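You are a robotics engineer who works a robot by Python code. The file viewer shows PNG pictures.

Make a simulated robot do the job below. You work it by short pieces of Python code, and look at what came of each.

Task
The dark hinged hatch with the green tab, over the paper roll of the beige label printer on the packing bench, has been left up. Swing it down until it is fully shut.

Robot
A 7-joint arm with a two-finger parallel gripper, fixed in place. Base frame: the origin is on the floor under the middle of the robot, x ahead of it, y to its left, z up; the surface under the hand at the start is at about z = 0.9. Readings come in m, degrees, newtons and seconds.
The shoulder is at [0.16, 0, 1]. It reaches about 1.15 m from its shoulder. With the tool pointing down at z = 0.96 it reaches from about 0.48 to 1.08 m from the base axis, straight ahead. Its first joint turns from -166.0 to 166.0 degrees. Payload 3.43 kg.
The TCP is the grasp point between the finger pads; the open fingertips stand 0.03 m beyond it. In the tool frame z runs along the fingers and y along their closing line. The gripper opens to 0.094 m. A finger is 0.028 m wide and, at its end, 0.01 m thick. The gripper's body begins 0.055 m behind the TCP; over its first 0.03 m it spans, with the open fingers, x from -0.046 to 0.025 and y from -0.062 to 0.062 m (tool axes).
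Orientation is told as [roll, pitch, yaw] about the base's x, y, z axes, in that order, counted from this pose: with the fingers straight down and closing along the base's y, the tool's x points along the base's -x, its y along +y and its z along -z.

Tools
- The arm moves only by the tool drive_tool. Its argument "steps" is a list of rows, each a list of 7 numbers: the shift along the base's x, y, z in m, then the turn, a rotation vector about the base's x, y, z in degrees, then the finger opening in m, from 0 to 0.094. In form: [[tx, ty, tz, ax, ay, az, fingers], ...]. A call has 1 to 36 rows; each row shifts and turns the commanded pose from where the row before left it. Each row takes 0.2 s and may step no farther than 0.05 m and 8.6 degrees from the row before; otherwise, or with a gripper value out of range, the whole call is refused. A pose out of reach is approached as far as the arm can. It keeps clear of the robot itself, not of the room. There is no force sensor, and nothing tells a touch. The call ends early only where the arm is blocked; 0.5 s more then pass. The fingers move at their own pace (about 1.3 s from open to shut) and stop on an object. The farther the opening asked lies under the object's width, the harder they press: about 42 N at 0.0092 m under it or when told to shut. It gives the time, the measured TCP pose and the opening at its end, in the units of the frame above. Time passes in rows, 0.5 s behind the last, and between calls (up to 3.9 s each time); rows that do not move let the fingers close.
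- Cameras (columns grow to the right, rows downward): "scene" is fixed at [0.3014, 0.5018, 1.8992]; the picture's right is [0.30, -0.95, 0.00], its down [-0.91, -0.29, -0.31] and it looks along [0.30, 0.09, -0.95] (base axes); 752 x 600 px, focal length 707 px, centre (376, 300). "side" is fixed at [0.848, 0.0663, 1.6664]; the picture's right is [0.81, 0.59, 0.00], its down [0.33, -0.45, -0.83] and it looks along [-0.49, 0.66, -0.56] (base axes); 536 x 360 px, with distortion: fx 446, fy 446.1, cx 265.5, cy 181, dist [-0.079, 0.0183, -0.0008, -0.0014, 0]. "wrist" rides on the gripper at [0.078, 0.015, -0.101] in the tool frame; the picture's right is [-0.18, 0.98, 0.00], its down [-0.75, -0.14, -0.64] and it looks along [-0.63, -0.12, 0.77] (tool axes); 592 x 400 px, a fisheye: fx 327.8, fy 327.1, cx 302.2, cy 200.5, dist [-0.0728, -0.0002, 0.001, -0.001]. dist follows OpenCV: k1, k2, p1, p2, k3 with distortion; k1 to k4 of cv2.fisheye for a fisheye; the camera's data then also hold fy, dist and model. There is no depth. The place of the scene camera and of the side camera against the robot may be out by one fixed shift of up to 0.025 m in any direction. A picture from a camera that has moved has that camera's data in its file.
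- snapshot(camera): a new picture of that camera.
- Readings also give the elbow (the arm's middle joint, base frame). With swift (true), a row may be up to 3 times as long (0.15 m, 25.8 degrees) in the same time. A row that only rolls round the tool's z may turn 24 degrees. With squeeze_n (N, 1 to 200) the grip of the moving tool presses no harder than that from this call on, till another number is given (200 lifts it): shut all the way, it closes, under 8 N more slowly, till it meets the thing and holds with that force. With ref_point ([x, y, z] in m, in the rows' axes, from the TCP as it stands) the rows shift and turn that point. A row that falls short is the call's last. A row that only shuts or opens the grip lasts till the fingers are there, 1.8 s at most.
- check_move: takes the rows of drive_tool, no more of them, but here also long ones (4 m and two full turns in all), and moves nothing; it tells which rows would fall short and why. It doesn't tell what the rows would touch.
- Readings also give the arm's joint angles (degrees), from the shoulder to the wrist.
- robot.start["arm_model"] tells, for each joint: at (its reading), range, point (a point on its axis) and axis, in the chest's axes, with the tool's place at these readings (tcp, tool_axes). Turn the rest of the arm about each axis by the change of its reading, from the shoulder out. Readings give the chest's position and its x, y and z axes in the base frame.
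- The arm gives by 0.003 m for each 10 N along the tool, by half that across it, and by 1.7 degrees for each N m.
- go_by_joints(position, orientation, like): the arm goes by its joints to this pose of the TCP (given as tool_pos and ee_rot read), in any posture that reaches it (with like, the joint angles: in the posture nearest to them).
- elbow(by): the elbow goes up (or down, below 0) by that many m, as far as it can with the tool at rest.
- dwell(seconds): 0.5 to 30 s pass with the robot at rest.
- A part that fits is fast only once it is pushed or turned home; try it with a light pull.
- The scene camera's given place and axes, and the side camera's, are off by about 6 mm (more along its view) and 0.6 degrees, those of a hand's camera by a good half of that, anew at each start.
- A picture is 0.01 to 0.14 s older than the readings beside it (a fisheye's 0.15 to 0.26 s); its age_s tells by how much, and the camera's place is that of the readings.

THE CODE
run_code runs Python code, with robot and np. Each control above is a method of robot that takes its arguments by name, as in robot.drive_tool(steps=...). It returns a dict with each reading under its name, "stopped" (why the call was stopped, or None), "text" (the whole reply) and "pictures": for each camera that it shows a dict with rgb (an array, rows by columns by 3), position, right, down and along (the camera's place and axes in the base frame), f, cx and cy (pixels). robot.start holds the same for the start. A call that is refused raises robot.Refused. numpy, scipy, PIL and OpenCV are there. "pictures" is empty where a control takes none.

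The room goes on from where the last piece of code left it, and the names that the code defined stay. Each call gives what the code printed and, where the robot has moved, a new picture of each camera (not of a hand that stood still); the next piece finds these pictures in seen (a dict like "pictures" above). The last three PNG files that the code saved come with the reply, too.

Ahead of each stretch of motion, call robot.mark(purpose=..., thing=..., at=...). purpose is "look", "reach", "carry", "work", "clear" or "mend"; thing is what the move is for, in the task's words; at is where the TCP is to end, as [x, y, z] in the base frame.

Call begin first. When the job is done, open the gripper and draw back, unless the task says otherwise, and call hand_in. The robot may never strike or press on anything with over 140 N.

Request:
begin()

```text
The code runs in /workdir/runs/start0.
time_s: 0.0
tool_pos: [0.5028, 0.4211, 1.3232]
ee_rot: [0.0, -0.1, 0.0]
gripper_width: 0.0939
joint angles: [-49.2, 6.6, 1.9, 83.9, -0.2, 89.6, 51.1]
elbow: [0.224, 0.0781, 1.4893]
chest position: [0.1606, -0.0001, 0.9974]
chest axes: [[1.0, 0.0, -0.0004], [0.0, 1.0, 0.0], [0.0004, 0.0, 1.0]]
at 0 s; pictures: scene, wrist, side
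```

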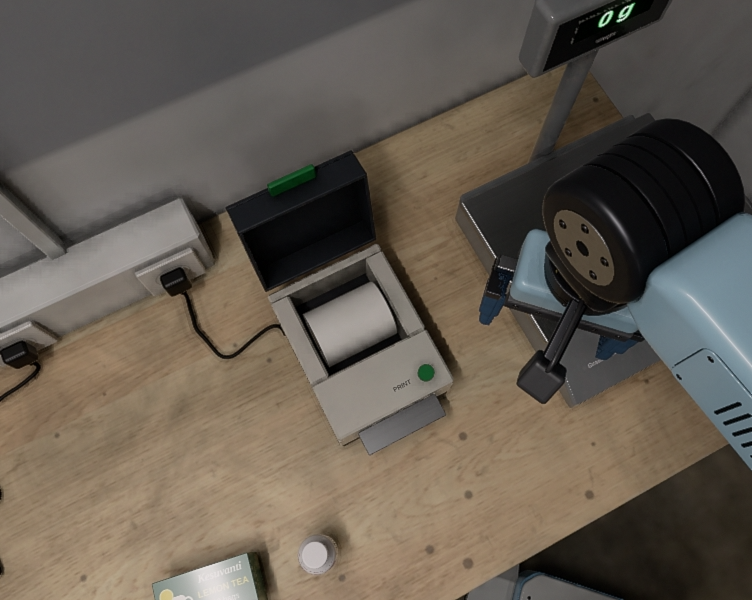

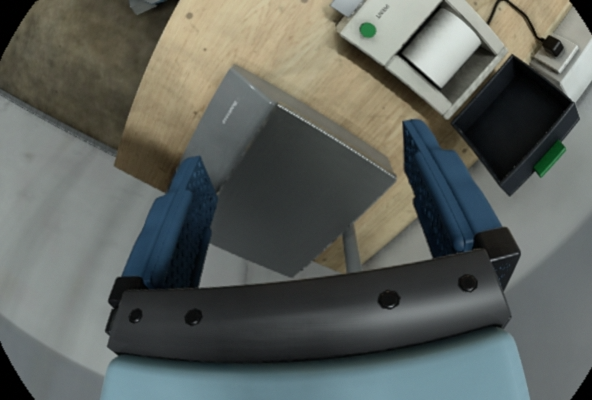

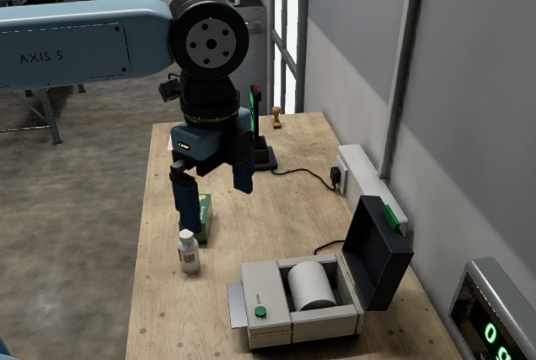

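```python
from PIL import Image
import cv2
P=robot.start['pictures']
for k,v in P.items():
    print(k,{a:b for a,b in v.items() if a!='rgb'})
print({k:v for k,v in robot.start.items() if k not in('pictures',)})
def crop(p,box,s,name):
    im=Image.fromarray(p['rgb']).crop(box)
    im=im.resize((im.width*s,im.height*s),Image.BICUBIC)
    a=np.array(im).astype(float)/255
    a=(a**0.6*255).astype(np.uint8)
    Image.fromarray(a).save(name)
crop(P['scene'],(210,130,470,470),4,'s.png')
crop(P['side'],(210,180,430,360),5,'d.png')
crop(P['wrist'],(320,0,592,210),4,'w.png')
```

```text
scene {'position': array([0.3014, 0.5018, 1.8992]), 'right': array([ 0.3016, -0.9534,  0.    ]), 'down': array([-0.9055, -0.2865, -0.3129]), 'along': array([ 0.2984,  0.0944, -0.9498]), 'f': 706.9, 'cx': 376.0, 'cy': 300.0, 'age_s': 0.092}
wrist {'position': array([0.4241, 0.4344, 1.4227]), 'right': array([ 0.1843,  0.9829, -0.    ]), 'down': array([ 0.7544, -0.1414,  0.641 ]), 'along': array([ 0.63  , -0.1182, -0.7676]), 'f': 327.8, 'cx': 302.2, 'cy': 200.5, 'fy': 327.1, 'dist': array([-0.0728, -0.0002,  0.001 , -0.001 ]), 'model': 'fisheye', 'age_s': 0.219}
side {'position': array([0.848 , 0.0663, 1.6664]), 'right': array([0.8053, 0.5929, 0.    ]), 'down': array([ 0.3345, -0.4544, -0.8256]), 'along': array([-0.4895,  0.6649, -0.5642]), 'f': 446.0, 'cx': 265.5, 'cy': 181.0, 'fy': 446.1, 'dist': array([-0.079 ,  0.0183, -0.0008, -0.0014,  0.    ]), 'model': 'radial', 'age_s': 0.104}
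{'stopped': None, 'text': 'time_s: 0.0\ntool_pos: [0.5028, 0.4211, 1.3232]\nee_rot: [0.0, -0.1, 0.0]\ngripper_width: 0.0939\njoint angles: [-49.2, 6.6, 1.9, 83.9, -0.2, 89.6, 51.1]\nelbow: [0.224, 0.0781, 1.4893]\nchest position: [0.1606, -0.0001, 0.9974]\nchest axes: [[1.0, 0.0, -0.0004], [0.0, 1.0, 0.0], [0.0004, 0.0, 1.0]]', 'time_s': 0.0, 'tool_pos': [0.5028, 0.4211, 1.3232], 'ee_rot': [0.0, -0.1, 0.0], 'gripper_width': 0.0939, 'joint angles': [-49.2, 6.6, 1.9, 83.9, -0.2, 89.6, 51.1], 'elbow': [0.224, 0.0781, 1.4893], 'chest position': [0.1606, -0.0001, 0.9974], 'chest axes': [[1.0, 0.0, -0.0004], [0.0, 1.0, 0.0], [0.0004, 0.0, 1.0]], 'arm_model': {'at': [-49.2, 6.56, 1.93, 83.86, -0.22, 89.58, 51.12], 'range': [[-164.0, 164.0], [-84.0, 118.0], [-147.0, 147.0], [2.0, 147.0], [-164.0, 164.0], [-115.0, 115.0], [-172.0, 172.0]], 'point': [[-0.0004, 0.0, -0.1585], [-0.0004, 0.0, 0.0015], [0.0106, 0.0129, 0.15], [0.0633, 0.0762, 0.4916], [0.1523, 0.1864, 0.5335], [0.3409, 0.4203, 0.5314], [0.3409, 0.4203, 0.4614]], 'axis': [[0.0004, 0.0, -1.0], [-0.757, 0.6535, -0.0003], [0.0742, 0.0865, 0.9935], [-0.7785, 0.6277, 0.0035], [0.6277, 0.7785, -0.007], [-0.7785, 0.6277, -0.0003], [0.0005, 0.0001, -1.0]], 'slides': [False, False, False, False, False, False, False], 'tcp': [0.341, 0.4203, 0.3264], 'tool_axes': [[-1.0, 0.0, -0.0005], [0.0, 1.0, 0.0001], [0.0005, 0.0001, -1.0]]}}
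at 0 s; pictures: s.png, d.png, w.png
```

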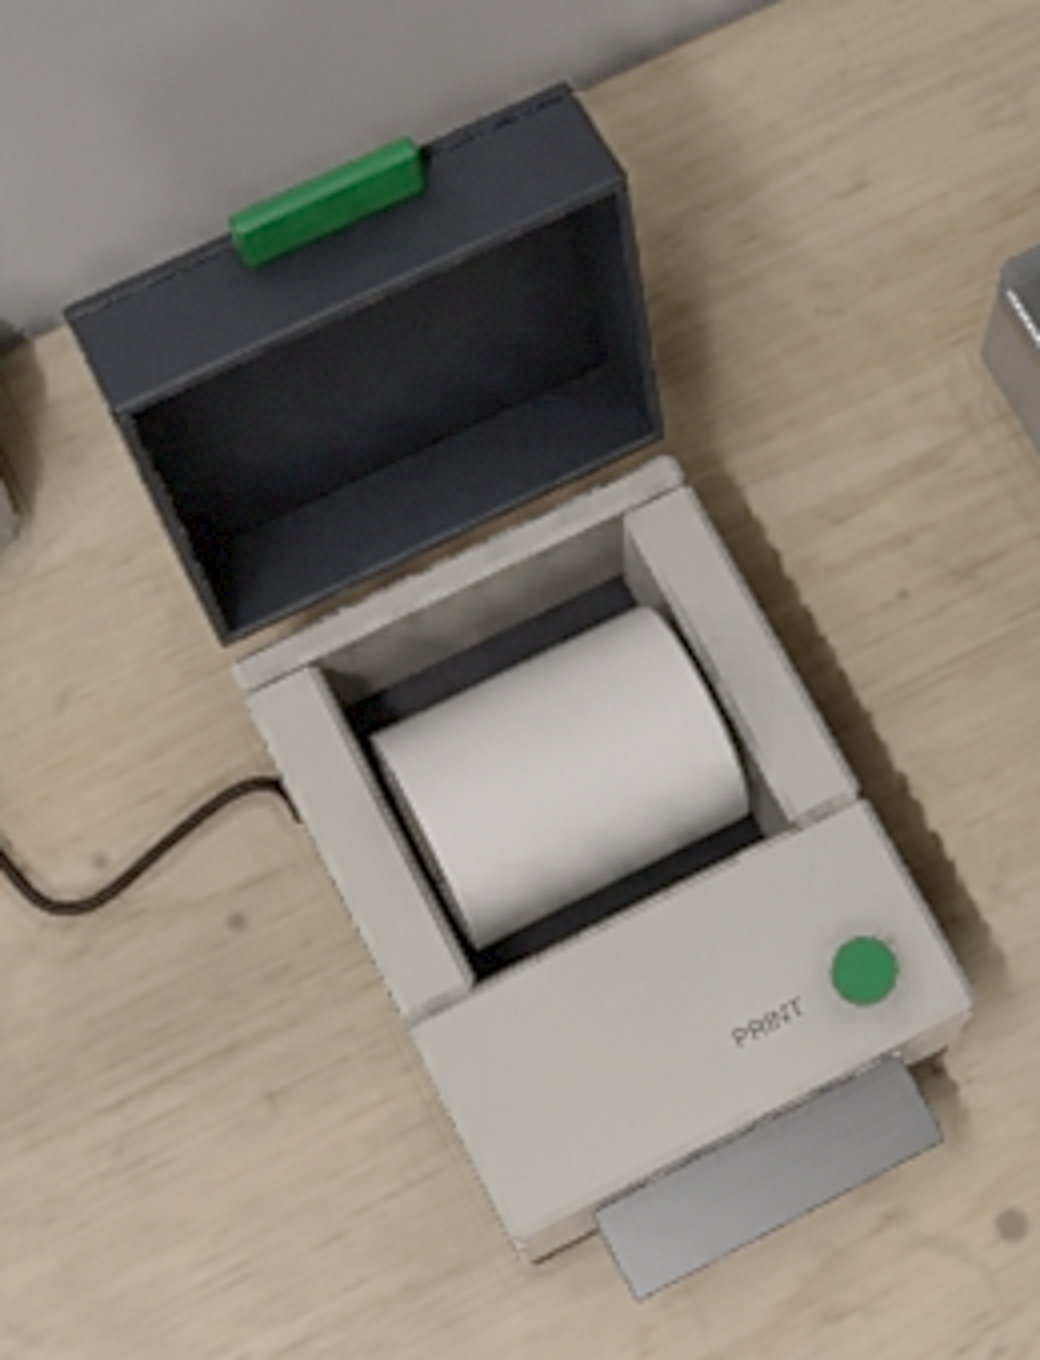

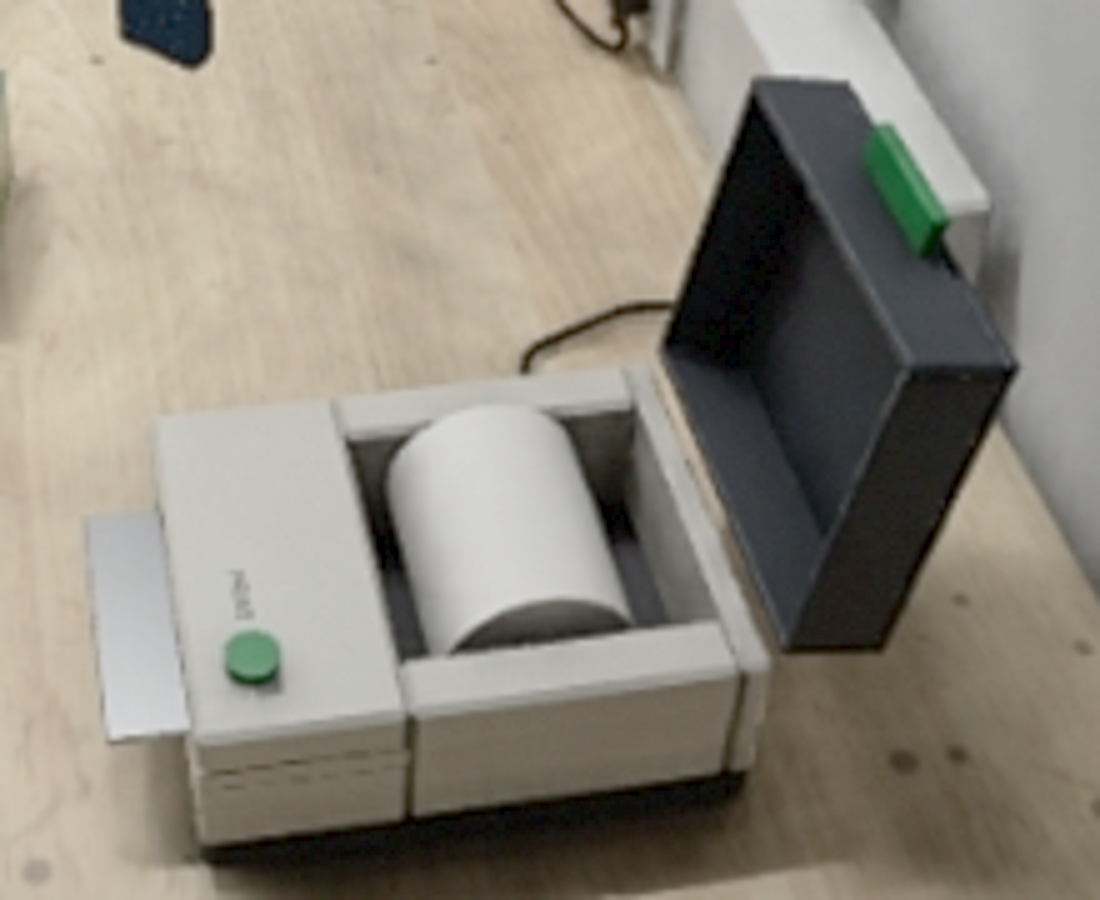

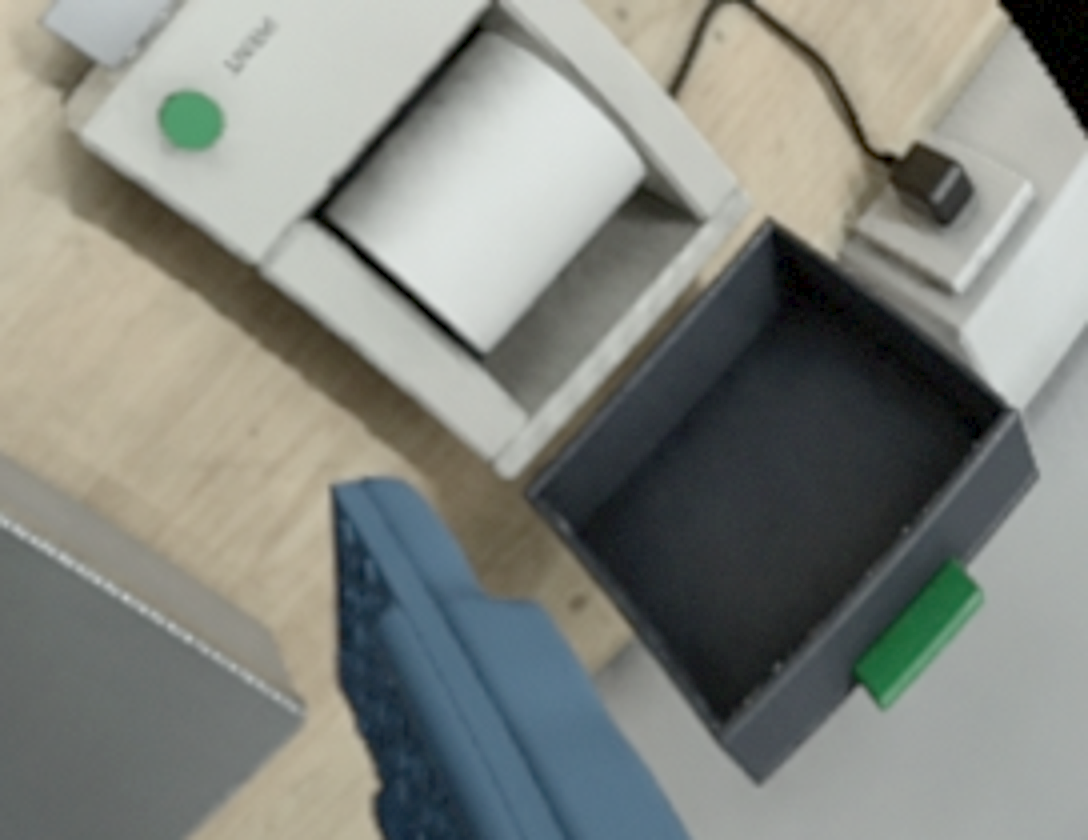

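```python
from scipy.optimize import least_squares
from scipy.spatial.transform import Rotation as Rot
def Rm(p): return np.array([p['right'],p['down'],p['along']])
def K(p): return np.array([[p['f'],0,p['cx']],[0,p.get('fy',p['f']),p['cy']],[0,0,1.]])
def proj(p,X,d=None):
    X=np.atleast_2d(X).astype(float)
    R=Rm(p); c=np.array(p['position'])
    if d is not None:
        R=R@Rot.from_rotvec(d[3:]).as_matrix().T; c=c+d[:3]
    Y=(X-c)@R.T
    m=p.get('model')
    if m=='fisheye':
        r=np.hypot(Y[:,0],Y[:,1]); th=np.arctan2(r,Y[:,2]); k=p['dist']
        td=th*(1+k[0]*th**2+k[1]*th**4+k[2]*th**6+k[3]*th**8)
        return np.c_[p['f']*td*Y[:,0]/r+p['cx'],p['fy']*td*Y[:,1]/r+p['cy']]
    dist=np.array(p['dist']) if m else np.zeros(5)
    return cv2.projectPoints(Y,np.zeros(3),np.zeros(3),K(p),dist)[0].reshape(-1,2)
cr={'scene':(210,130,4),'side':(210,180,5),'wrist':(320,0,4)}
def px(c,u): 
    o=cr[c]; return np.array([o[0]+u[0]/o[2]-.5,o[1]+u[1]/o[2]-.5])
obs={
'rimTL':[(117,410),(755,82),(1015,410)],
'rimTR':[(625,180),(910,368),(725,742)],
'outTL':[(68,312),(845,82),(1038,475)],
'outTR':[(568,85),(1017,368),(760,783)],
'rimBL':[(226,645),(663,352),(770,220)],
'rimBR':[(662,437),(783,652),(527,493)],
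'button':[(864,970),(252,655),(191,120)],
'rearR':[(675,457),(768,660),(510,478)],
'rearL':[(235,665),(650,368),(748,198)],
'frontR':[(970,1005),(200,742),(78,135)],
'frontL':[(522,1242),(157,420),None],
'midR':[(860,797),(410,715),(262,268)],
'midL':[(411,1022),(333,403),None],
'tabR':[(414,140),(945,218),(885,708)],
'tabL':[(231,218),(888,125),(983,598)],
'labR':[(942,1138),(108,740),(42,18)],
'labL':[(640,1300),(86,520),None],
}
cams=['scene','side','wrist']
names=list(obs)
def tri(o,D=None):
    f=lambda X:np.concatenate([proj(P[c],X,None if D is None else D[c])[0]-px(c,u) for c,u in zip(cams,o) if u])
    r=least_squares(f,[.55,.6,1.]); return r.x,r.fun
for n in names:
    x,f=tri(obs[n]); print(n,x.round(4),f.round(1))
def res(v):
    D={c:v[6*i:6*i+6] for i,c in enumerate(cams)}
    sh=v[18:21]
    X=v[21:].reshape(-1,3); out=[]
    for i,c in enumerate(cams):
        d=D[c].copy()
        if c!='wrist': d[:3]+=sh
        idx=[j for j,n in enumerate(names) if obs[n][i]]
        out.append((proj(P[c],X[idx],d)-np.array([px(c,obs[names[j]][i]) for j in idx])).ravel()/0.6)
        s=0.55 if c=='wrist' else 1
        out.append(D[c][:3]/(0.004*s)); out.append(D[c][3:]/(np.radians(.4)*s))
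    out.append(sh/0.012)
    return np.concatenate(out)
v0=np.r_[np.zeros(21),np.concatenate([tri(obs[n])[0] for n in names])]
r=least_squares(res,v0); v=r.x
print(r.cost, v[:18].reshape(3,6).round(4), v[18:21].round(4))
X=dict(zip(names,v[21:].reshape(-1,3)))
C=np.linalg.inv(r.jac.T@r.jac); sd=np.sqrt(np.diag(C))[21:].reshape(-1,3)
for n,s in zip(names,sd): print(n,X[n].round(4),s.round(4))
```

```text
rimTL [0.5699 0.7592 1.134 ] [-2.6  2.1 -2.5  0.8 -2.1  4.7]
rimTR [0.6885 0.6431 1.1334] [-4.6  0.5 -2.3  0.1 -4.4  3.7]
outTL [0.5976 0.7866 1.1289] [-2.6  1.7 -2.6  1.1 -2.   4.5]
outTR [0.7178 0.6708 1.1265] [-4.3  0.7 -2.4  0.8 -3.6  4. ]
rimBL [0.5525 0.7409 0.9913] [-2.1  0.5 -2.8  0.4 -1.5  3.4]
rimBR [0.6707 0.6248 0.9891] [-3.2  0.4 -1.8  0.2 -2.7  3.1]
button [0.5092 0.5034 0.9928] [-2.7  0.8 -1.7 -0.2 -1.5  3. ]
rearR [0.6662 0.619  0.9854] [-3.5  0.4 -2.6  0.7 -2.3  3.7]
rearL [0.5485 0.7379 0.9802] [-2.1  1.5 -3.   0.9 -0.9  4.5]
frontR [0.512  0.4667 0.9804] [-2.5  0.3 -2.   0.1 -1.1  2.5]
frontL [0.3964 0.5813 0.9852] [-0.9 -1.5 -2.8  0.7]
midR [0.5688 0.5224 0.9825] [-3.2  0.1 -1.7 -0.2 -2.5  2.6]
midL [0.4524 0.6378 0.9842] [-0.4 -0.7 -1.2  0.4]
tabR [0.6724 0.7032 1.1503] [-4.3  1.6 -2.6  1.  -3.6  4.8]
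tabL [0.6326 0.745  1.1488] [-3.1  1.9 -2.2  0.9 -2.4  4.4]
labR [0.4708 0.4626 0.9554] [-2.7  0.8 -1.5 -0.4 -1.6  3.2]
labL [0.3926 0.5404 0.9576] [-0.6 -0.9 -1.8  0.4]
17.09880069823616 [[-0.0011  0.0003 -0.0004 -0.0034 -0.001   0.0071]
 [ 0.0005  0.0007  0.0003 -0.0062  0.0007  0.006 ]
 [ 0.0002 -0.0003  0.      0.0033  0.0006 -0.0044]] [-0.0054  0.0088 -0.0007]
rimTL [0.5655 0.7653 1.1328] [0.0031 0.0044 0.0043]
rimTR [0.6836 0.6474 1.134 ] [0.0037 0.0035 0.004 ]
outTL [0.5927 0.7926 1.1281] [0.0033 0.0047 0.0044]
outTR [0.7125 0.6753 1.1271] [0.0039 0.0037 0.0042]
rimBL [0.5479 0.7467 0.989 ] [0.0031 0.0046 0.0062]
rimBR [0.6658 0.6291 0.9894] [0.0037 0.0036 0.0058]
button [0.5055 0.5073 0.9918] [0.0028 0.0028 0.0058]
rearR [0.6613 0.6233 0.9858] [0.0037 0.0036 0.0059]
rearL [0.5438 0.7437 0.9779] [0.0031 0.0046 0.0064]
frontR [0.5082 0.4705 0.9801] [0.0028 0.0028 0.0059]
frontL [0.3897 0.5872 0.9816] [0.0028 0.0033 0.0063]
midR [0.5648 0.5263 0.9825] [0.003  0.003  0.0059]
midL [0.4454 0.6441 0.9803] [0.0028 0.0037 0.0064]
tabR [0.6676 0.708  1.1504] [0.0036 0.0039 0.004 ]
tabL [0.6279 0.7504 1.1484] [0.0034 0.0043 0.0041]
labR [0.467  0.4664 0.9543] [0.0028 0.0028 0.0064]
labL [0.3862 0.5459 0.9541] [0.0029 0.0031 0.0066]
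at 0 s; pictures: none, as the robot has not moved
```

```python
crop(P['side'],(150,90,280,250),6,'d.png')
crop(P['scene'],(460,200,680,420),4,'s.png')
D={c:v[6*i:6*i+6].copy() for i,c in enumerate(cams)}
for c in('scene','side'): D[c][:3]+=v[18:21]
lat=(X['rimTL']-X['rimTR'])+(X['rimBL']-X['rimBR'])+(X['outTL']-X['outTR'])+(X['frontL']-X['frontR'])
yaw=np.degrees(np.arctan2(lat[1],lat[0]))-90; print('yaw',yaw)
U=np.array([np.cos(np.radians(yaw)),np.sin(np.radians(yaw)),0]); W=np.array([-U[1],U[0],0]); Z=np.array([0,0,1.])
O=(X['rimBL']+X['rimBR'])/2; O[2]=0
loc=lambda p:np.array([(p-O)@U,(p-O)@W,p[2]])
for n in names: print(n,loc(X[n]).round(4))
def onz(c,uv,z):
    r=least_squares(lambda q:proj(P[c],[q[0],q[1],z],D[c])[0]-np.array(uv),[.6,.6]); return np.r_[r.x,z]
for uv in[(358,150),(450,117),(222,213),(520,82)]: print('bench back edge',loc(onz('scene',uv,.9)).round(3))
for uv in[(410,265),(450,330),(323,112)]: print('bench back edge side',loc(onz('side',uv,.9)).round(3))
def tri2(o):
    r=least_squares(lambda Xx:np.concatenate([proj(P[c],Xx,D[c])[0]-np.array(u) for c,u in o.items()]),[.55,.6,1.]); return r.x,r.fun
x,f=tri2({'scene':(531,76),'side':(449,318)}); print('display corner',loc(x).round(3),f.round(1))
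x,f=tri2({'scene':(181,199),'side':(407,220)}); print('trunk corner',loc(x).round(3),f.round(1))
print('tcp',loc(np.array(robot.start['tool_pos'])))
t=np.array(robot.start['tool_pos'])
for s in(-1,1):
    for c in cams: print(c,s,proj(P[c],t+[0,s*.052,-.03],D[c]).round(1))
```

```text
yaw 45.29475783807649
rimTL [0.0259 0.0839 1.1328]
rimTR [ 0.0252 -0.0831  1.134 ]
outTL [0.0644 0.0837 1.1281]
outTR [ 0.0653 -0.084   1.1271]
rimBL [3.00e-04 8.33e-02 9.89e-01]
rimBR [-3.000e-04 -8.330e-02  9.894e-01]
button [-0.1997 -0.055   0.9918]
rearR [-0.0076 -0.0842  0.9858]
rearL [-0.0047  0.0841  0.9779]
frontR [-0.2239 -0.0828  0.9801]
frontL [-0.2243  0.0834  0.9816]
midR [-0.1444 -0.0838  0.9825]
midL [-0.1447  0.0839  0.9803]
tabR [ 0.057  -0.0291  1.1504]
tabL [0.0592 0.029  1.1484]
labR [-0.2558 -0.0564  0.9543]
labL [-0.2561  0.0569  0.9541]
bench back edge [ 0.183 -0.147  0.9  ]
bench back edge [ 0.168 -0.308  0.9  ]
bench back edge [0.18 0.09 0.9 ]
bench back edge [ 0.174 -0.444  0.9  ]
bench back edge side [0.183 0.096 0.9  ]
bench back edge side [ 0.19  -0.096  0.9  ]
bench back edge side [0.187 0.934 0.9  ]
display corner [ 0.009 -0.287  1.217] [ 0.4  1.   1.  -0.5]
trunk corner [0.168 0.133 1.01 ] [-0.1 -0.3 -0.5  0.2]
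tcp [-0.26282653 -0.11375585  1.3232    ]
scene -1 [[599.2 349. ]]
side -1 [[191.  226.1]]
wrist -1 [[203.  172.2]]
scene 1 [[485.3 314.1]]
side 1 [[242.  188.3]]
wrist 1 [[414.3 138.1]]
at 0 s; pictures: d.png, s.png
```

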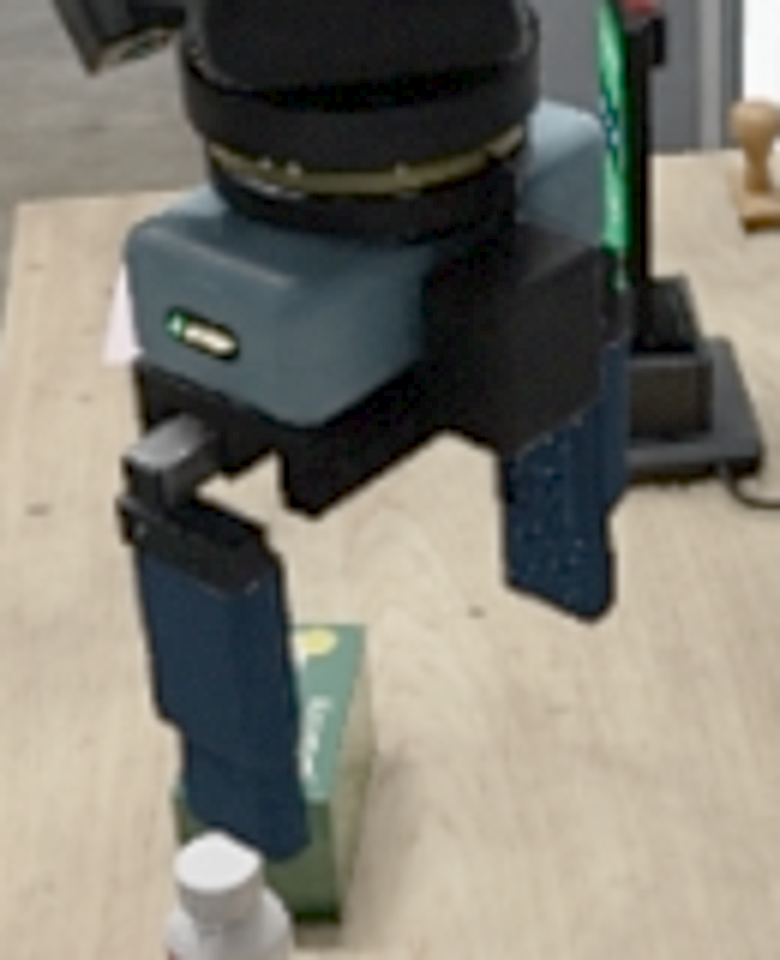

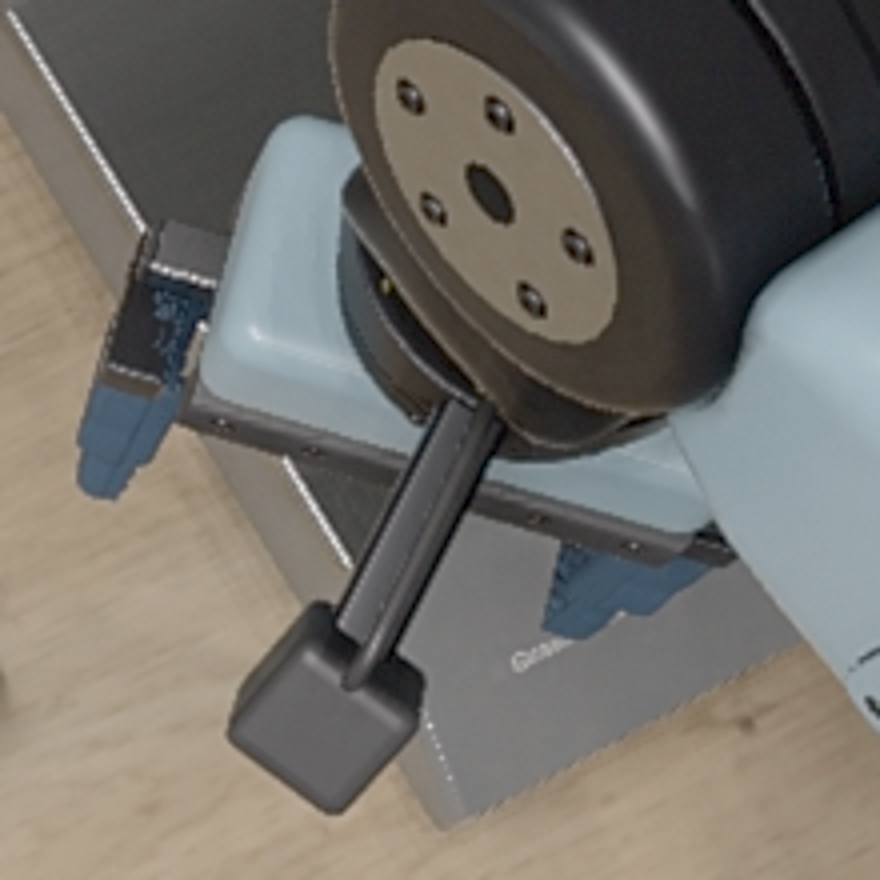

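```python
H=np.array([0.0,0.983])   # hinge (u,z)
def lid2(a,b,th):
    t=np.radians(th); return H+a*np.array([-np.cos(t),np.sin(t)])+b*np.array([np.sin(t),np.cos(t)])
lidpts=[(.006,0),(.153,0),(.153,.027),(.174,.027),(.174,.038),(.153,.038),(.153,.040),(.006,.040)]
def dx(phi):
    p=np.radians(phi); return np.array([np.sin(p),-np.cos(p)]),np.array([-np.cos(p),-np.sin(p)])
def tcp_from_F(F,phi):
    d,x=dx(phi); return F-.03*d-.014*x
def finger(tcp,phi):
    d,x=dx(phi); return np.array([tcp+a*d+b*x for a,b in[(.03,.014),(.03,-.014),(-.055,-.014),(-.055,-.046),(-.1,-.046),(-.1,.025),(-.055,.025),(-.055,.014)]])
def sd(poly,p): return -cv2.pointPolygonTest((poly*1000).astype(np.float32),tuple(map(float,p*1000)),True)/1000
def gap(tcp,phi,th):
    L=np.array([lid2(a,b,th) for a,b in lidpts]); Fp=finger(tcp,phi)
    return min(min(sd(L,p) for p in Fp),min(sd(Fp,p) for p in L))
def touch(th,phi,a=.135,g=0):
    b=.12
    while gap(tcp_from_F(lid2(a,b,th),phi),phi,th)>g+1e-4: b-=.0002
    return tcp_from_F(lid2(a,b,th),phi)
def w3(uz,w=0): return O+uz[0]*U+w*W+uz[1]*Z
def ori(phi,yw=None): 
    return Rot.from_euler('z',yaw if yw is None else yw,degrees=True)*Rot.from_euler('y',-phi,degrees=True)
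def rows(p0,R0,poses,f):
    out=[]
    for i,(p,R) in enumerate(poses):
        out.append([*map(float,p-p0),*map(float,np.degrees((R*R0.inv()).as_rotvec())),float(f[i] if np.ndim(f) else f)]); p0,R0=p,R
    return out
PH=24
print('tool z',ori(PH).apply([0,0,-1]))
B=touch(100,PH,g=.014); print('B',B,w3(B))
p0=np.array(robot.start['tool_pos']); R0=Rot.from_euler('xyz',robot.start['ee_rot'],degrees=True)
d,x=dx(PH)
c=[p0,p0+(w3([-.08,1.30],-.02)-p0),w3(B-.14*d),w3(B)]
bez=lambda t:(1-t)**3*c[0]+3*(1-t)**2*t*c[1]+3*(1-t)*t*t*c[2]+t**3*c[3]
ts=np.linspace(0,1,400); pts=np.array([bez(t) for t in ts]); s=np.r_[0,np.cumsum(np.linalg.norm(np.diff(pts,axis=0),axis=1))]
N=18; k=np.arange(1,N+1)/N; e=0.5-0.5*np.cos(np.pi*k); e=.85*e+.15*k
reach=[]
for ei in e:
    t=np.interp(ei*s[-1],s,ts); q=min(1,ei/.8); q=q*q*(3-2*q)*.5+.5*q
    p=bez(t); reach.append((p,ori(PH*q,yaw*q)))
    l=loc(p); print(l.round(3),round(PH*q,1),'gap',round(gap(l[[0,2]],PH*q,100),3))
r1=rows(p0,R0,reach,np.clip(.094*(1-np.arange(1,N+1)/9),0,.094))
print(np.abs(np.linalg.norm(np.array(r1)[:,:3],axis=1)).max(),np.linalg.norm(np.array(r1)[:,3:6],axis=1).max())
sw=[]
for th in [100,95,89,82,74,66,58,50,42,34,26,18,11,6,3]:
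    phi=PH*np.clip((th-5)/95,0,1); t=touch(th,phi); sw.append((w3(t),ori(phi))); print(th,t.round(4),round(phi,1))
r2=rows(*reach[-1],sw,0)
print(robot.check_move(steps=r1+r2)['text'])
```

```text
tool z [ 0.28612285  0.28908201 -0.91354546]
B [0.10399643 1.13494949] [0.6799949  0.76183662 1.13494949]
[-0.257 -0.111  1.322] 0.2 gap 0.313
[-0.246 -0.105  1.321] 0.7 gap 0.302
[-0.23  -0.097  1.319] 1.6 gap 0.287
[-0.209 -0.088  1.316] 2.9 gap 0.268
[-0.184 -0.076  1.312] 4.7 gap 0.245
[-0.156 -0.064  1.306] 7.0 gap 0.219
[-0.125 -0.052  1.299] 9.7 gap 0.192
[-0.092 -0.04   1.29 ] 12.7 gap 0.164
[-0.058 -0.029  1.279] 15.7 gap 0.136
[-0.025 -0.02   1.265] 18.5 gap 0.109
[ 0.006 -0.012  1.248] 21.0 gap 0.08
[ 0.033 -0.007  1.229] 22.9 gap 0.052
[ 0.056 -0.004  1.207] 24.0 gap 0.025
[ 0.074 -0.002  1.187] 24.0 gap 0.008
[ 8.700e-02 -1.000e-03  1.168e+00] 24.0 gap 0.012
[ 0.096 -0.     1.152] 24.0 gap 0.013
[ 0.101 -0.     1.141] 24.0 gap 0.014
[0.104 0.    1.135] 24.0 gap 0.014
0.03716416645362272 6.478301457930459
100 [0.0875 1.1379] 24.0
95 [0.0715 1.1455] 22.7
89 [0.0522 1.1519] 21.2
82 [0.03  1.156] 19.5
74 [0.006  1.1567] 17.4
66 [-0.0128  1.1552] 15.4
58 [-0.0309  1.1511] 13.4
50 [-0.0483  1.1443] 11.4
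42 [-0.0646  1.1349] 9.3
34 [-0.0795  1.1232] 7.3
26 [-0.0926  1.1093] 5.3
18 [-0.1038  1.0935] 3.3
11 [-0.1117  1.0784] 1.5
6 [-0.1162  1.067 ] 0.3
3 [-0.1187  1.06  ] 0.0
every row is in reach
at 0 s; pictures: scene, wrist, side
```

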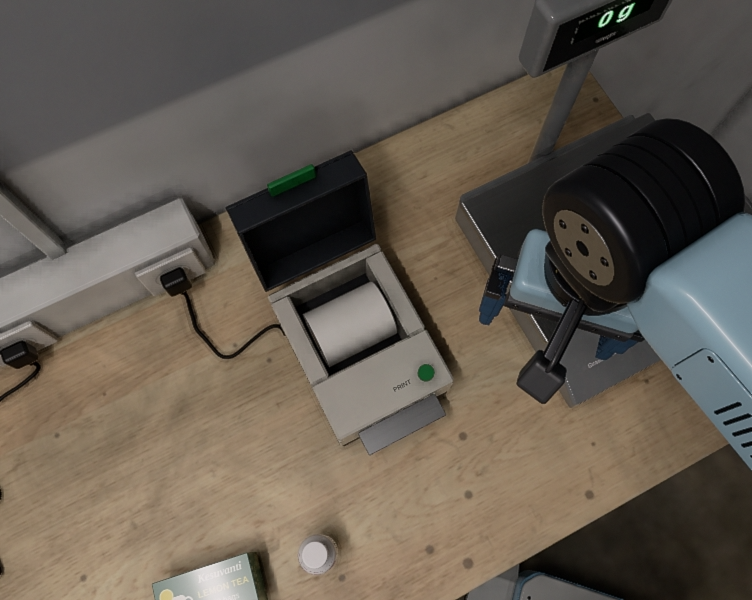

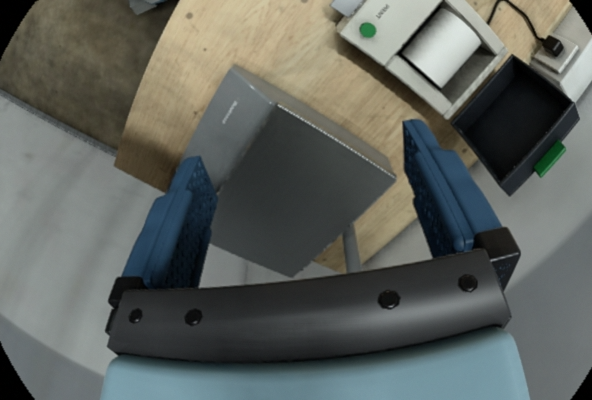

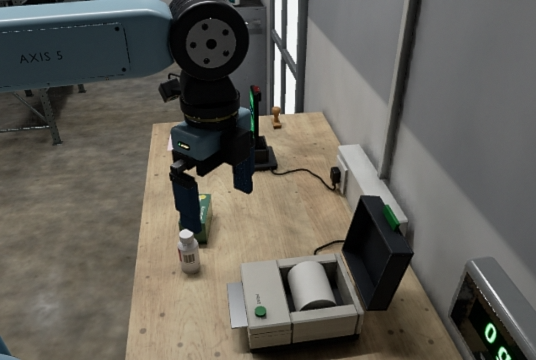

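```python
c=[p0,w3([-.08,1.30],-.02),w3(B+np.array([-.025,.145])),w3(B)]
pts=np.array([bez(t) for t in ts]); s=np.r_[0,np.cumsum(np.linalg.norm(np.diff(pts,axis=0),axis=1))]
reach=[];gs=[]
for ei in e:
    t=np.interp(ei*s[-1],s,ts); q=min(1,ei/.8); q=q*q*(3-2*q)*.5+.5*q
    p=bez(t); reach.append((p,ori(PH*q,yaw*q))); gs.append(gap(loc(p)[[0,2]],PH*q,100))
print(np.round(gs,3))
r1=rows(p0,R0,reach,np.clip(.094*(1-np.arange(1,N+1)/9),0,.094))
ck=robot.check_move(steps=r1)['text']; print(ck)
if 'every row is in reach' in ck and min(gs)>.012:
    robot.mark(purpose='reach',thing='the dark hinged hatch with the green tab',at=[float(a) for a in w3(B)])
    res1=robot.drive_tool(steps=r1); print(res1['text'],res1['stopped'])
```

```text
[0.313 0.302 0.287 0.267 0.244 0.218 0.191 0.164 0.138 0.111 0.085 0.057
 0.034 0.02  0.02  0.018 0.016 0.014]
every row is in reach
time_s: 4.7
tool_pos: [0.6794, 0.7618, 1.136]
ee_rot: [0.0, -23.9, 45.3]
gripper_width: 0.0
joint angles: [-52.8, 47.7, 10.1, 45.6, -14.1, 64.0, 16.5]
elbow: [0.3904, 0.3219, 1.3032]
joints allow a turn about the tool's z of: [170.0, -200.0]
chest position: [0.1607, -0.0001, 0.9973]
chest axes: [[1.0, 0.0, -0.0006], [0.0, 1.0, -0.0001], [0.0006, 0.0001, 1.0]] None
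at 5 s; pictures: scene, wrist, side
```

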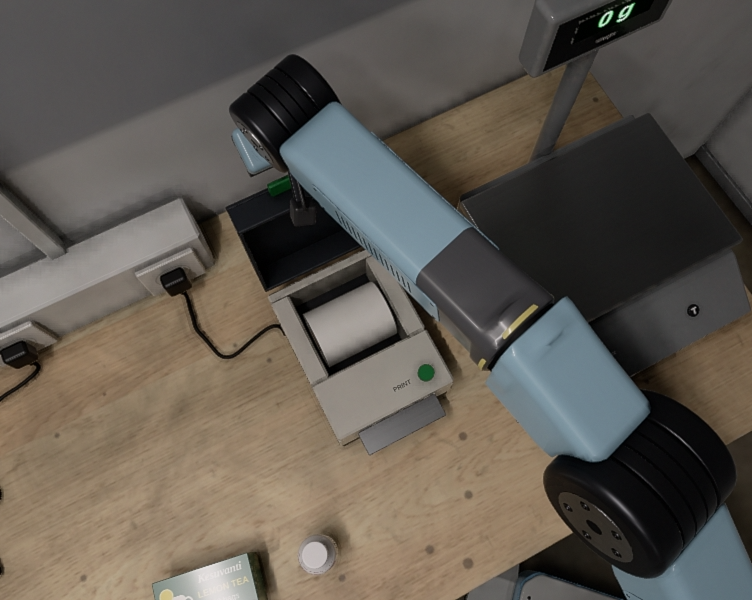

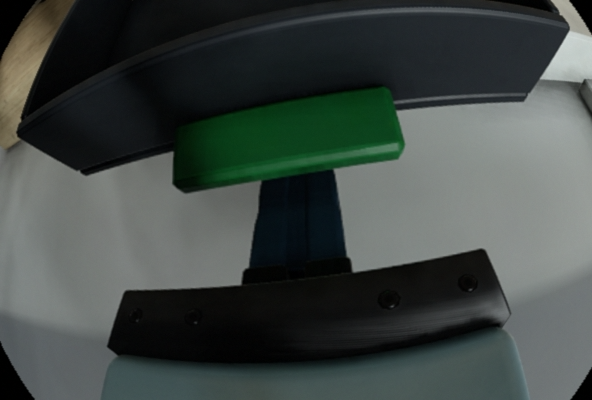

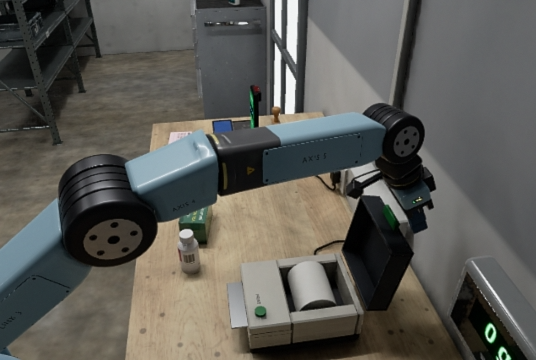

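```python
pw=seen['wrist']
o2={'rimTL':(569,27),'rimTR':(17,135),'outTL':(524,101),'outTR':(84,175),'tabL':(400,158),'tabR':(184,193)}
for n,u in o2.items(): print(n,proj(pw,X[n],D['wrist']).round(1),proj(pw,X[n]).round(1),u)
def resid(t): return np.concatenate([proj(pw,X[n]+t,D['wrist'])[0]-np.array(u) for n,u in o2.items() if not n.startswith('tab')])
rr=least_squares(resid,np.zeros(3)); print('shift u,w,z',rr.x@U,rr.x@W,rr.x[2],rr.fun.round(1))
crop(seen['side'],(330,140,450,320),6,'d.png')
crop(pw,(0,0,592,300),2,'w.png')
```

```text
rimTL [[556.6  14.1]] [[556.3  15.4]] (569, 27)
rimTR [[ 19.6 123.6]] [[ 18.8 122.8]] (17, 135)
outTL [[519.2  89.2]] [[518.4  90.6]] (524, 101)
outTR [[ 84.8 164.6]] [[ 83.7 164.2]] (84, 175)
tabL [[392.2 141.6]] [[390.5 142.7]] (400, 158)
tabR [[175.  180.2]] [[173.2 180.3]] (184, 193)
shift u,w,z 0.0007842135549889468 0.0007802628491303946 0.00482132922640856 [-1.8 -0.2 -0.2  0.6  2.1 -0.2  0.3  0.3]
at 5 s; pictures: d.png, w.png
```

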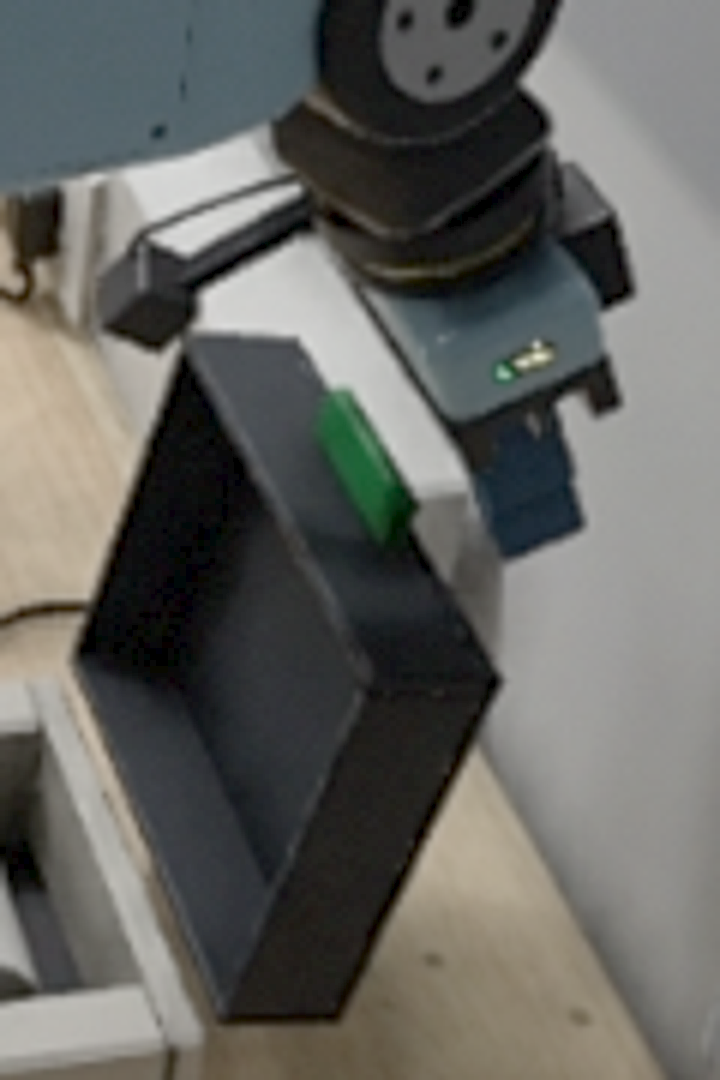

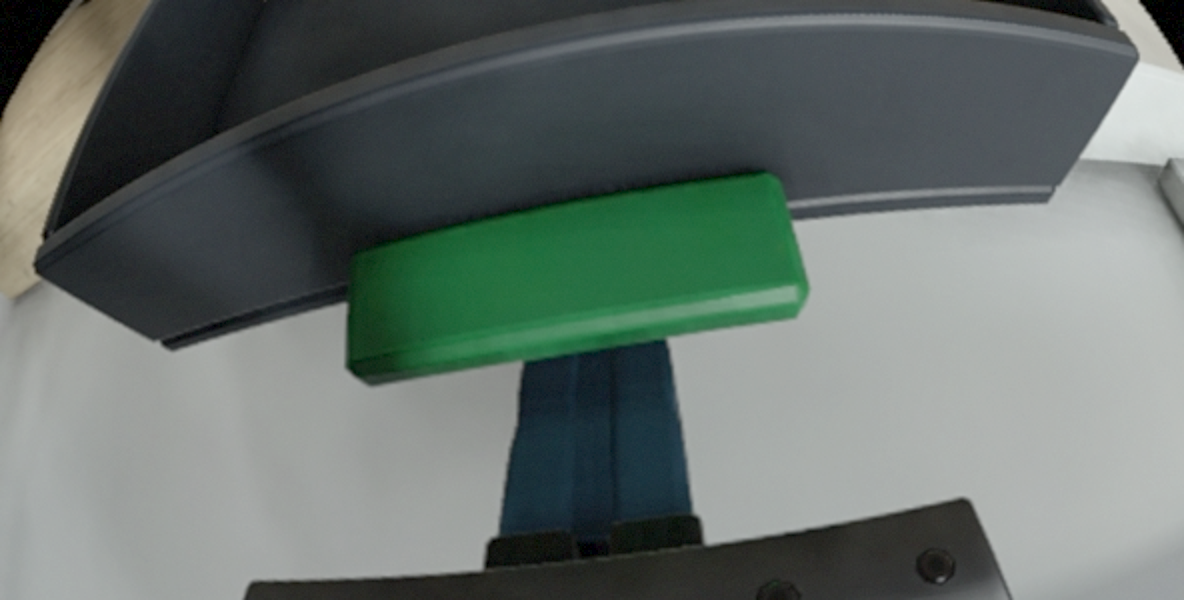

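```python
H=np.array([0.0005,0.986])
lidpts=[(.006,0),(.153,0),(.153,.025),(.174,.025),(.174,.035),(.153,.035),(.153,.040),(.006,.040)]
phi_of=lambda th:PH*np.clip((th-5)/95,0,1)
cur=reach[-1]
t100=touch(100,PH)
sw=[(w3((B+t100)/2),ori(PH)),(w3(t100),ori(PH))]+[(w3(touch(th,phi_of(th))),ori(phi_of(th))) for th in[96,91,86,82]]
r2=rows(*cur,sw,0); print(np.round(r2,4))
robot.mark(purpose='work',thing='the dark hinged hatch with the green tab',at=[float(a) for a in w3(touch(0,0))])
res2=robot.drive_tool(steps=r2); print(res2['text'],res2['stopped']); cur=sw[-1]
```

```text
[[-0.0067 -0.0068  0.0032  0.      0.      0.      0.    ]
 [-0.0067 -0.0068  0.0032  0.      0.      0.      0.    ]
 [-0.0091 -0.0092  0.006  -0.7182  0.7109  0.      0.    ]
 [-0.0112 -0.0113  0.0057 -0.8978  0.8886  0.      0.    ]
 [-0.0112 -0.0113  0.0038 -0.8978  0.8886  0.      0.    ]
 [-0.0085 -0.0086  0.0018 -0.7182  0.7109  0.      0.    ]]
time_s: 6.4
tool_pos: [0.6261, 0.7077, 1.1588]
ee_rot: [0.4, -19.2, 45.2]
gripper_width: 0.0
joint angles: [-52.0, 37.6, 11.0, 60.4, -12.4, 64.0, 18.0]
elbow: [0.362, 0.2714, 1.3694]
joints allow a turn about the tool's z of: [170.0, -210.0]
chest position: [0.1607, -0.0001, 0.9973]
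chest axes: [[1.0, 0.0, -0.0006], [0.0, 1.0, -0.0001], [0.0006, 0.0001, 1.0]] None
at 6 s; pictures: scene, wrist, side
```

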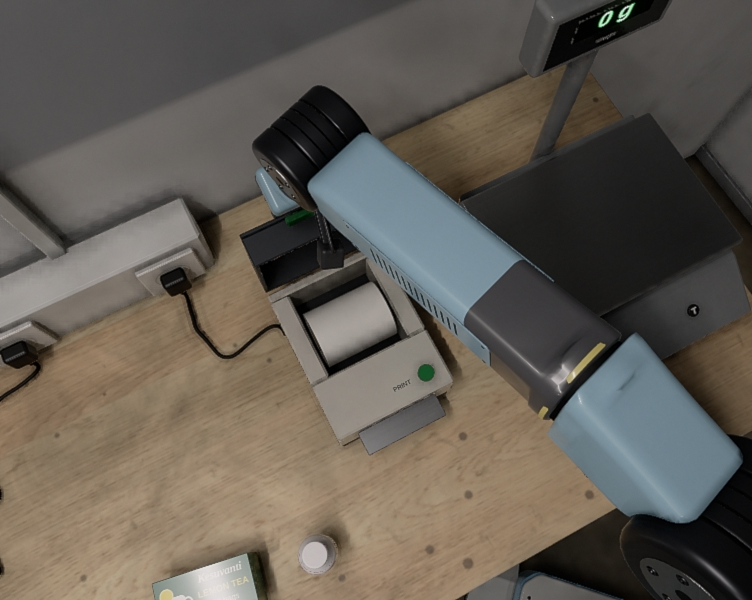

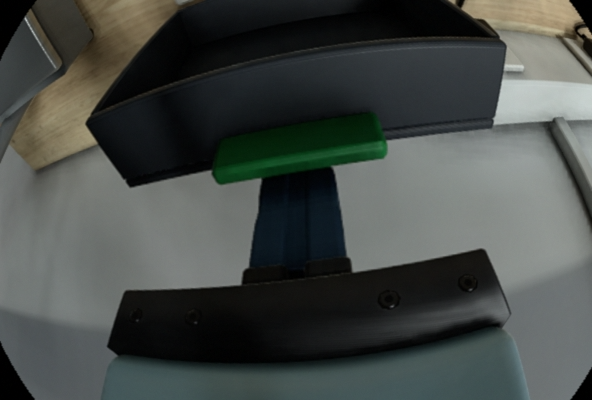

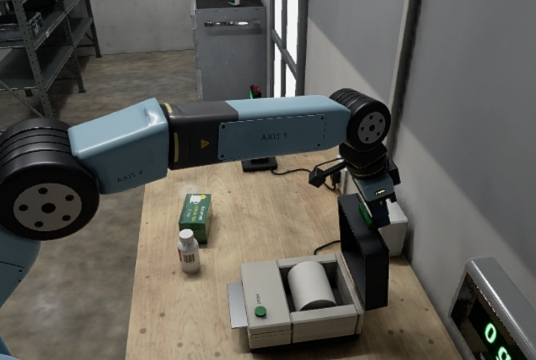

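```python
sw=[(w3(touch(th,phi_of(th))),ori(phi_of(th))) for th in[78,72,65,58,51,44,37,30,23,17,12,8,5,2.5,1,0]]
r3=rows(*cur,sw,0)
ck=robot.check_move(steps=r3)['text']; print(ck, sw[-1][0])
if 'every row is in reach' in ck:
    robot.mark(purpose='work',thing='the dark hinged hatch with the green tab',at=[float(a) for a in sw[-1][0]])
    res3=robot.drive_tool(steps=r3); print(res3['text'],res3['stopped']); cur=sw[-1]
    crop(robot.snapshot(camera='side')['pictures']['side'],(210,200,400,360),6,'d.png')
```

```text
every row is in reach [0.52207071 0.60227912 1.056     ]
time_s: 9.9
tool_pos: [0.5207, 0.6012, 1.059]
ee_rot: [0.1, 0.0, 45.3]
gripper_width: 0.0
joint angles: [-50.1, 29.9, 13.1, 85.5, -7.1, 65.4, 19.2]
elbow: [0.333, 0.2264, 1.4086]
joints allow a turn about the tool's z of: [200.0, -230.0]
chest position: [0.1606, -0.0001, 0.9974]
chest axes: [[1.0, 0.0, -0.0005], [0.0, 1.0, 0.0], [0.0005, 0.0, 1.0]] None
at 10 s; pictures: scene, wrist, side, d.png
```

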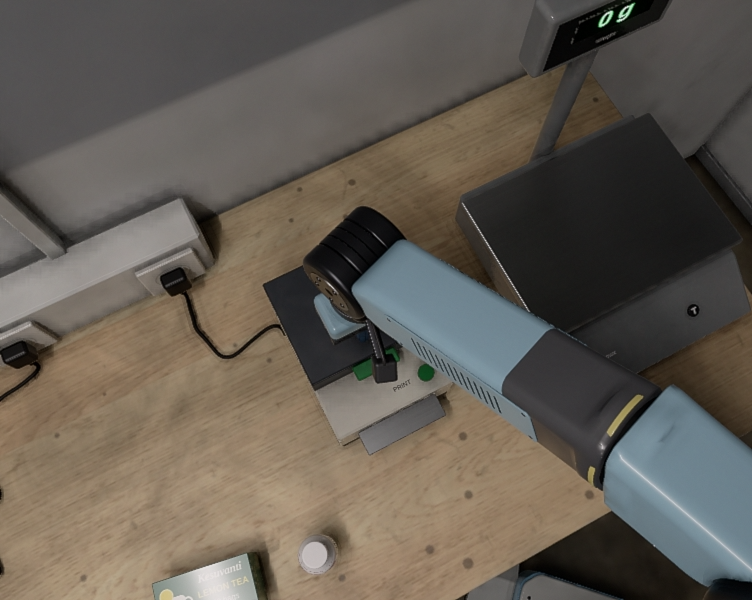

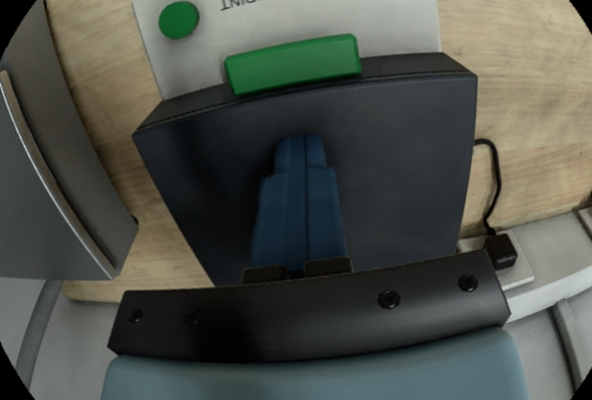

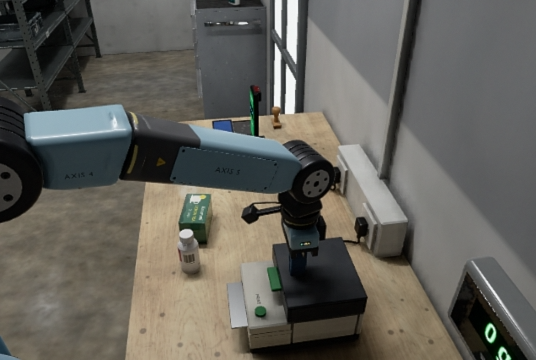

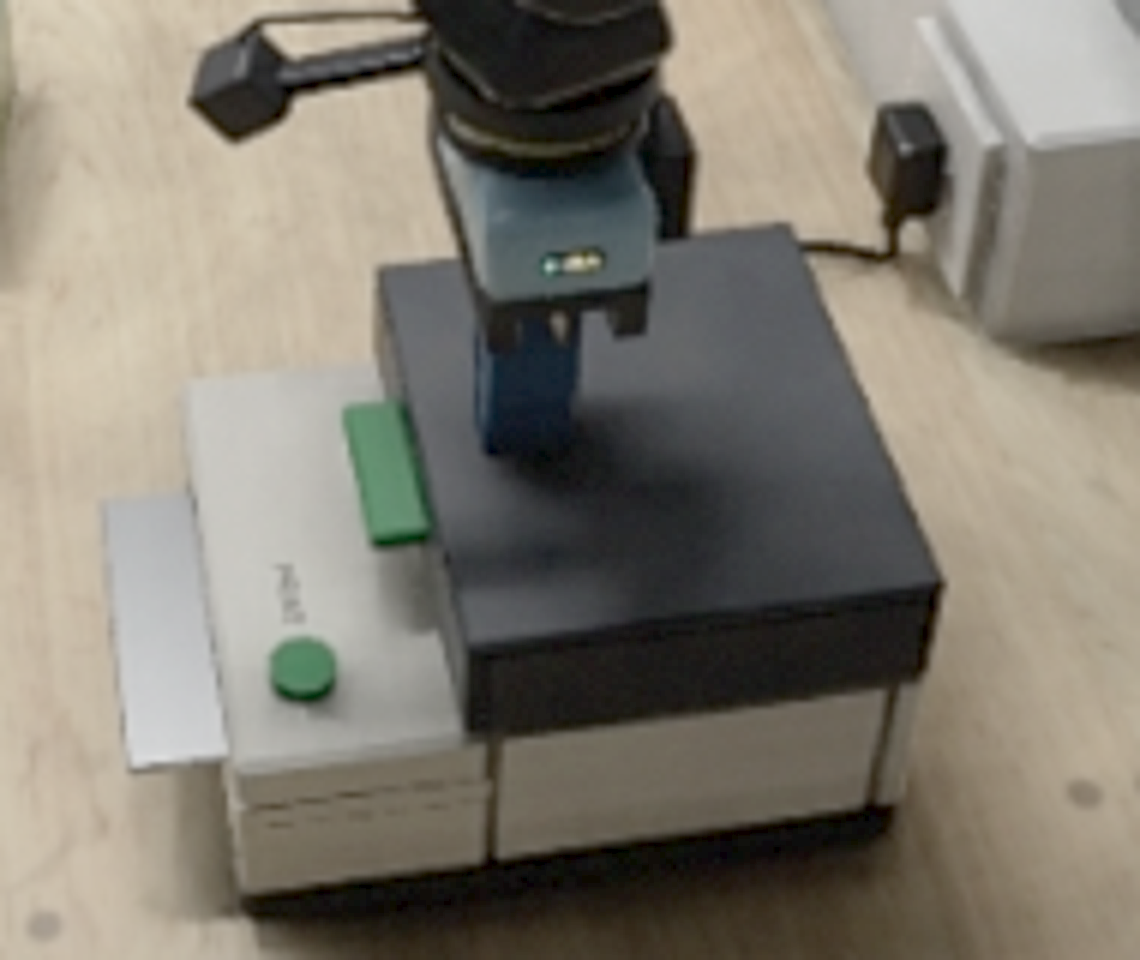

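```python
def onw(c,uv,w):
    r=least_squares(lambda q:proj(P[c],w3(q,w),D[c])[0]-np.array(uv),[0,1.]); return r.x
sp=lambda u:(210+u[0]/6-.5,200+u[1]/6-.5)
for n,u,w in[('topFR',(470,647),-.084),('topRR',(941,582),-.084),('topFL',(379,268),.084),('topRL',(789,224),.084),('rimFR',(467,735),-.084),('rimRR',(921,678),-.084),('bodyFR bot',(243,895),-.084),('bodyRR bot',(900,803),-.084),('deck FR',(240,772),-.084),('deckFL',(188,384),.084)]:
    print(n,onw('side',sp(u),w).round(4))
s_now=robot.snapshot(camera='side')['pictures']['side']
def cc(p,box,s):
    a=np.array(Image.fromarray(p['rgb']).crop(box).resize(((box[2]-box[0])*s,(box[3]-box[1])*s),Image.BICUBIC))/255.
    return (a**.55*255).astype(np.uint8)
Image.fromarray(np.vstack([cc(P['side'],(270,295,380,350),10),cc(s_now,(270,295,380,350),10)])).save('d.png')
crop(seen['scene'],(240,250,460,460),5,'s.png')
crop(seen['wrist'],(100,0,520,220),3,'w.png')
```

```text
topFR [-0.1532  1.027 ]
topRR [-0.006   1.0287]
topFL [-0.1533  1.0276]
topRL [-0.0051  1.0273]
rimFR [-0.1531  0.9853]
rimRR [-0.0064  0.9831]
bodyFR bot [-0.2244  0.918 ]
bodyRR bot [-0.005   0.9186]
deck FR [-0.2238  0.9814]
deckFL [-0.222   0.9815]
at 10 s; pictures: d.png, s.png, w.png
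```

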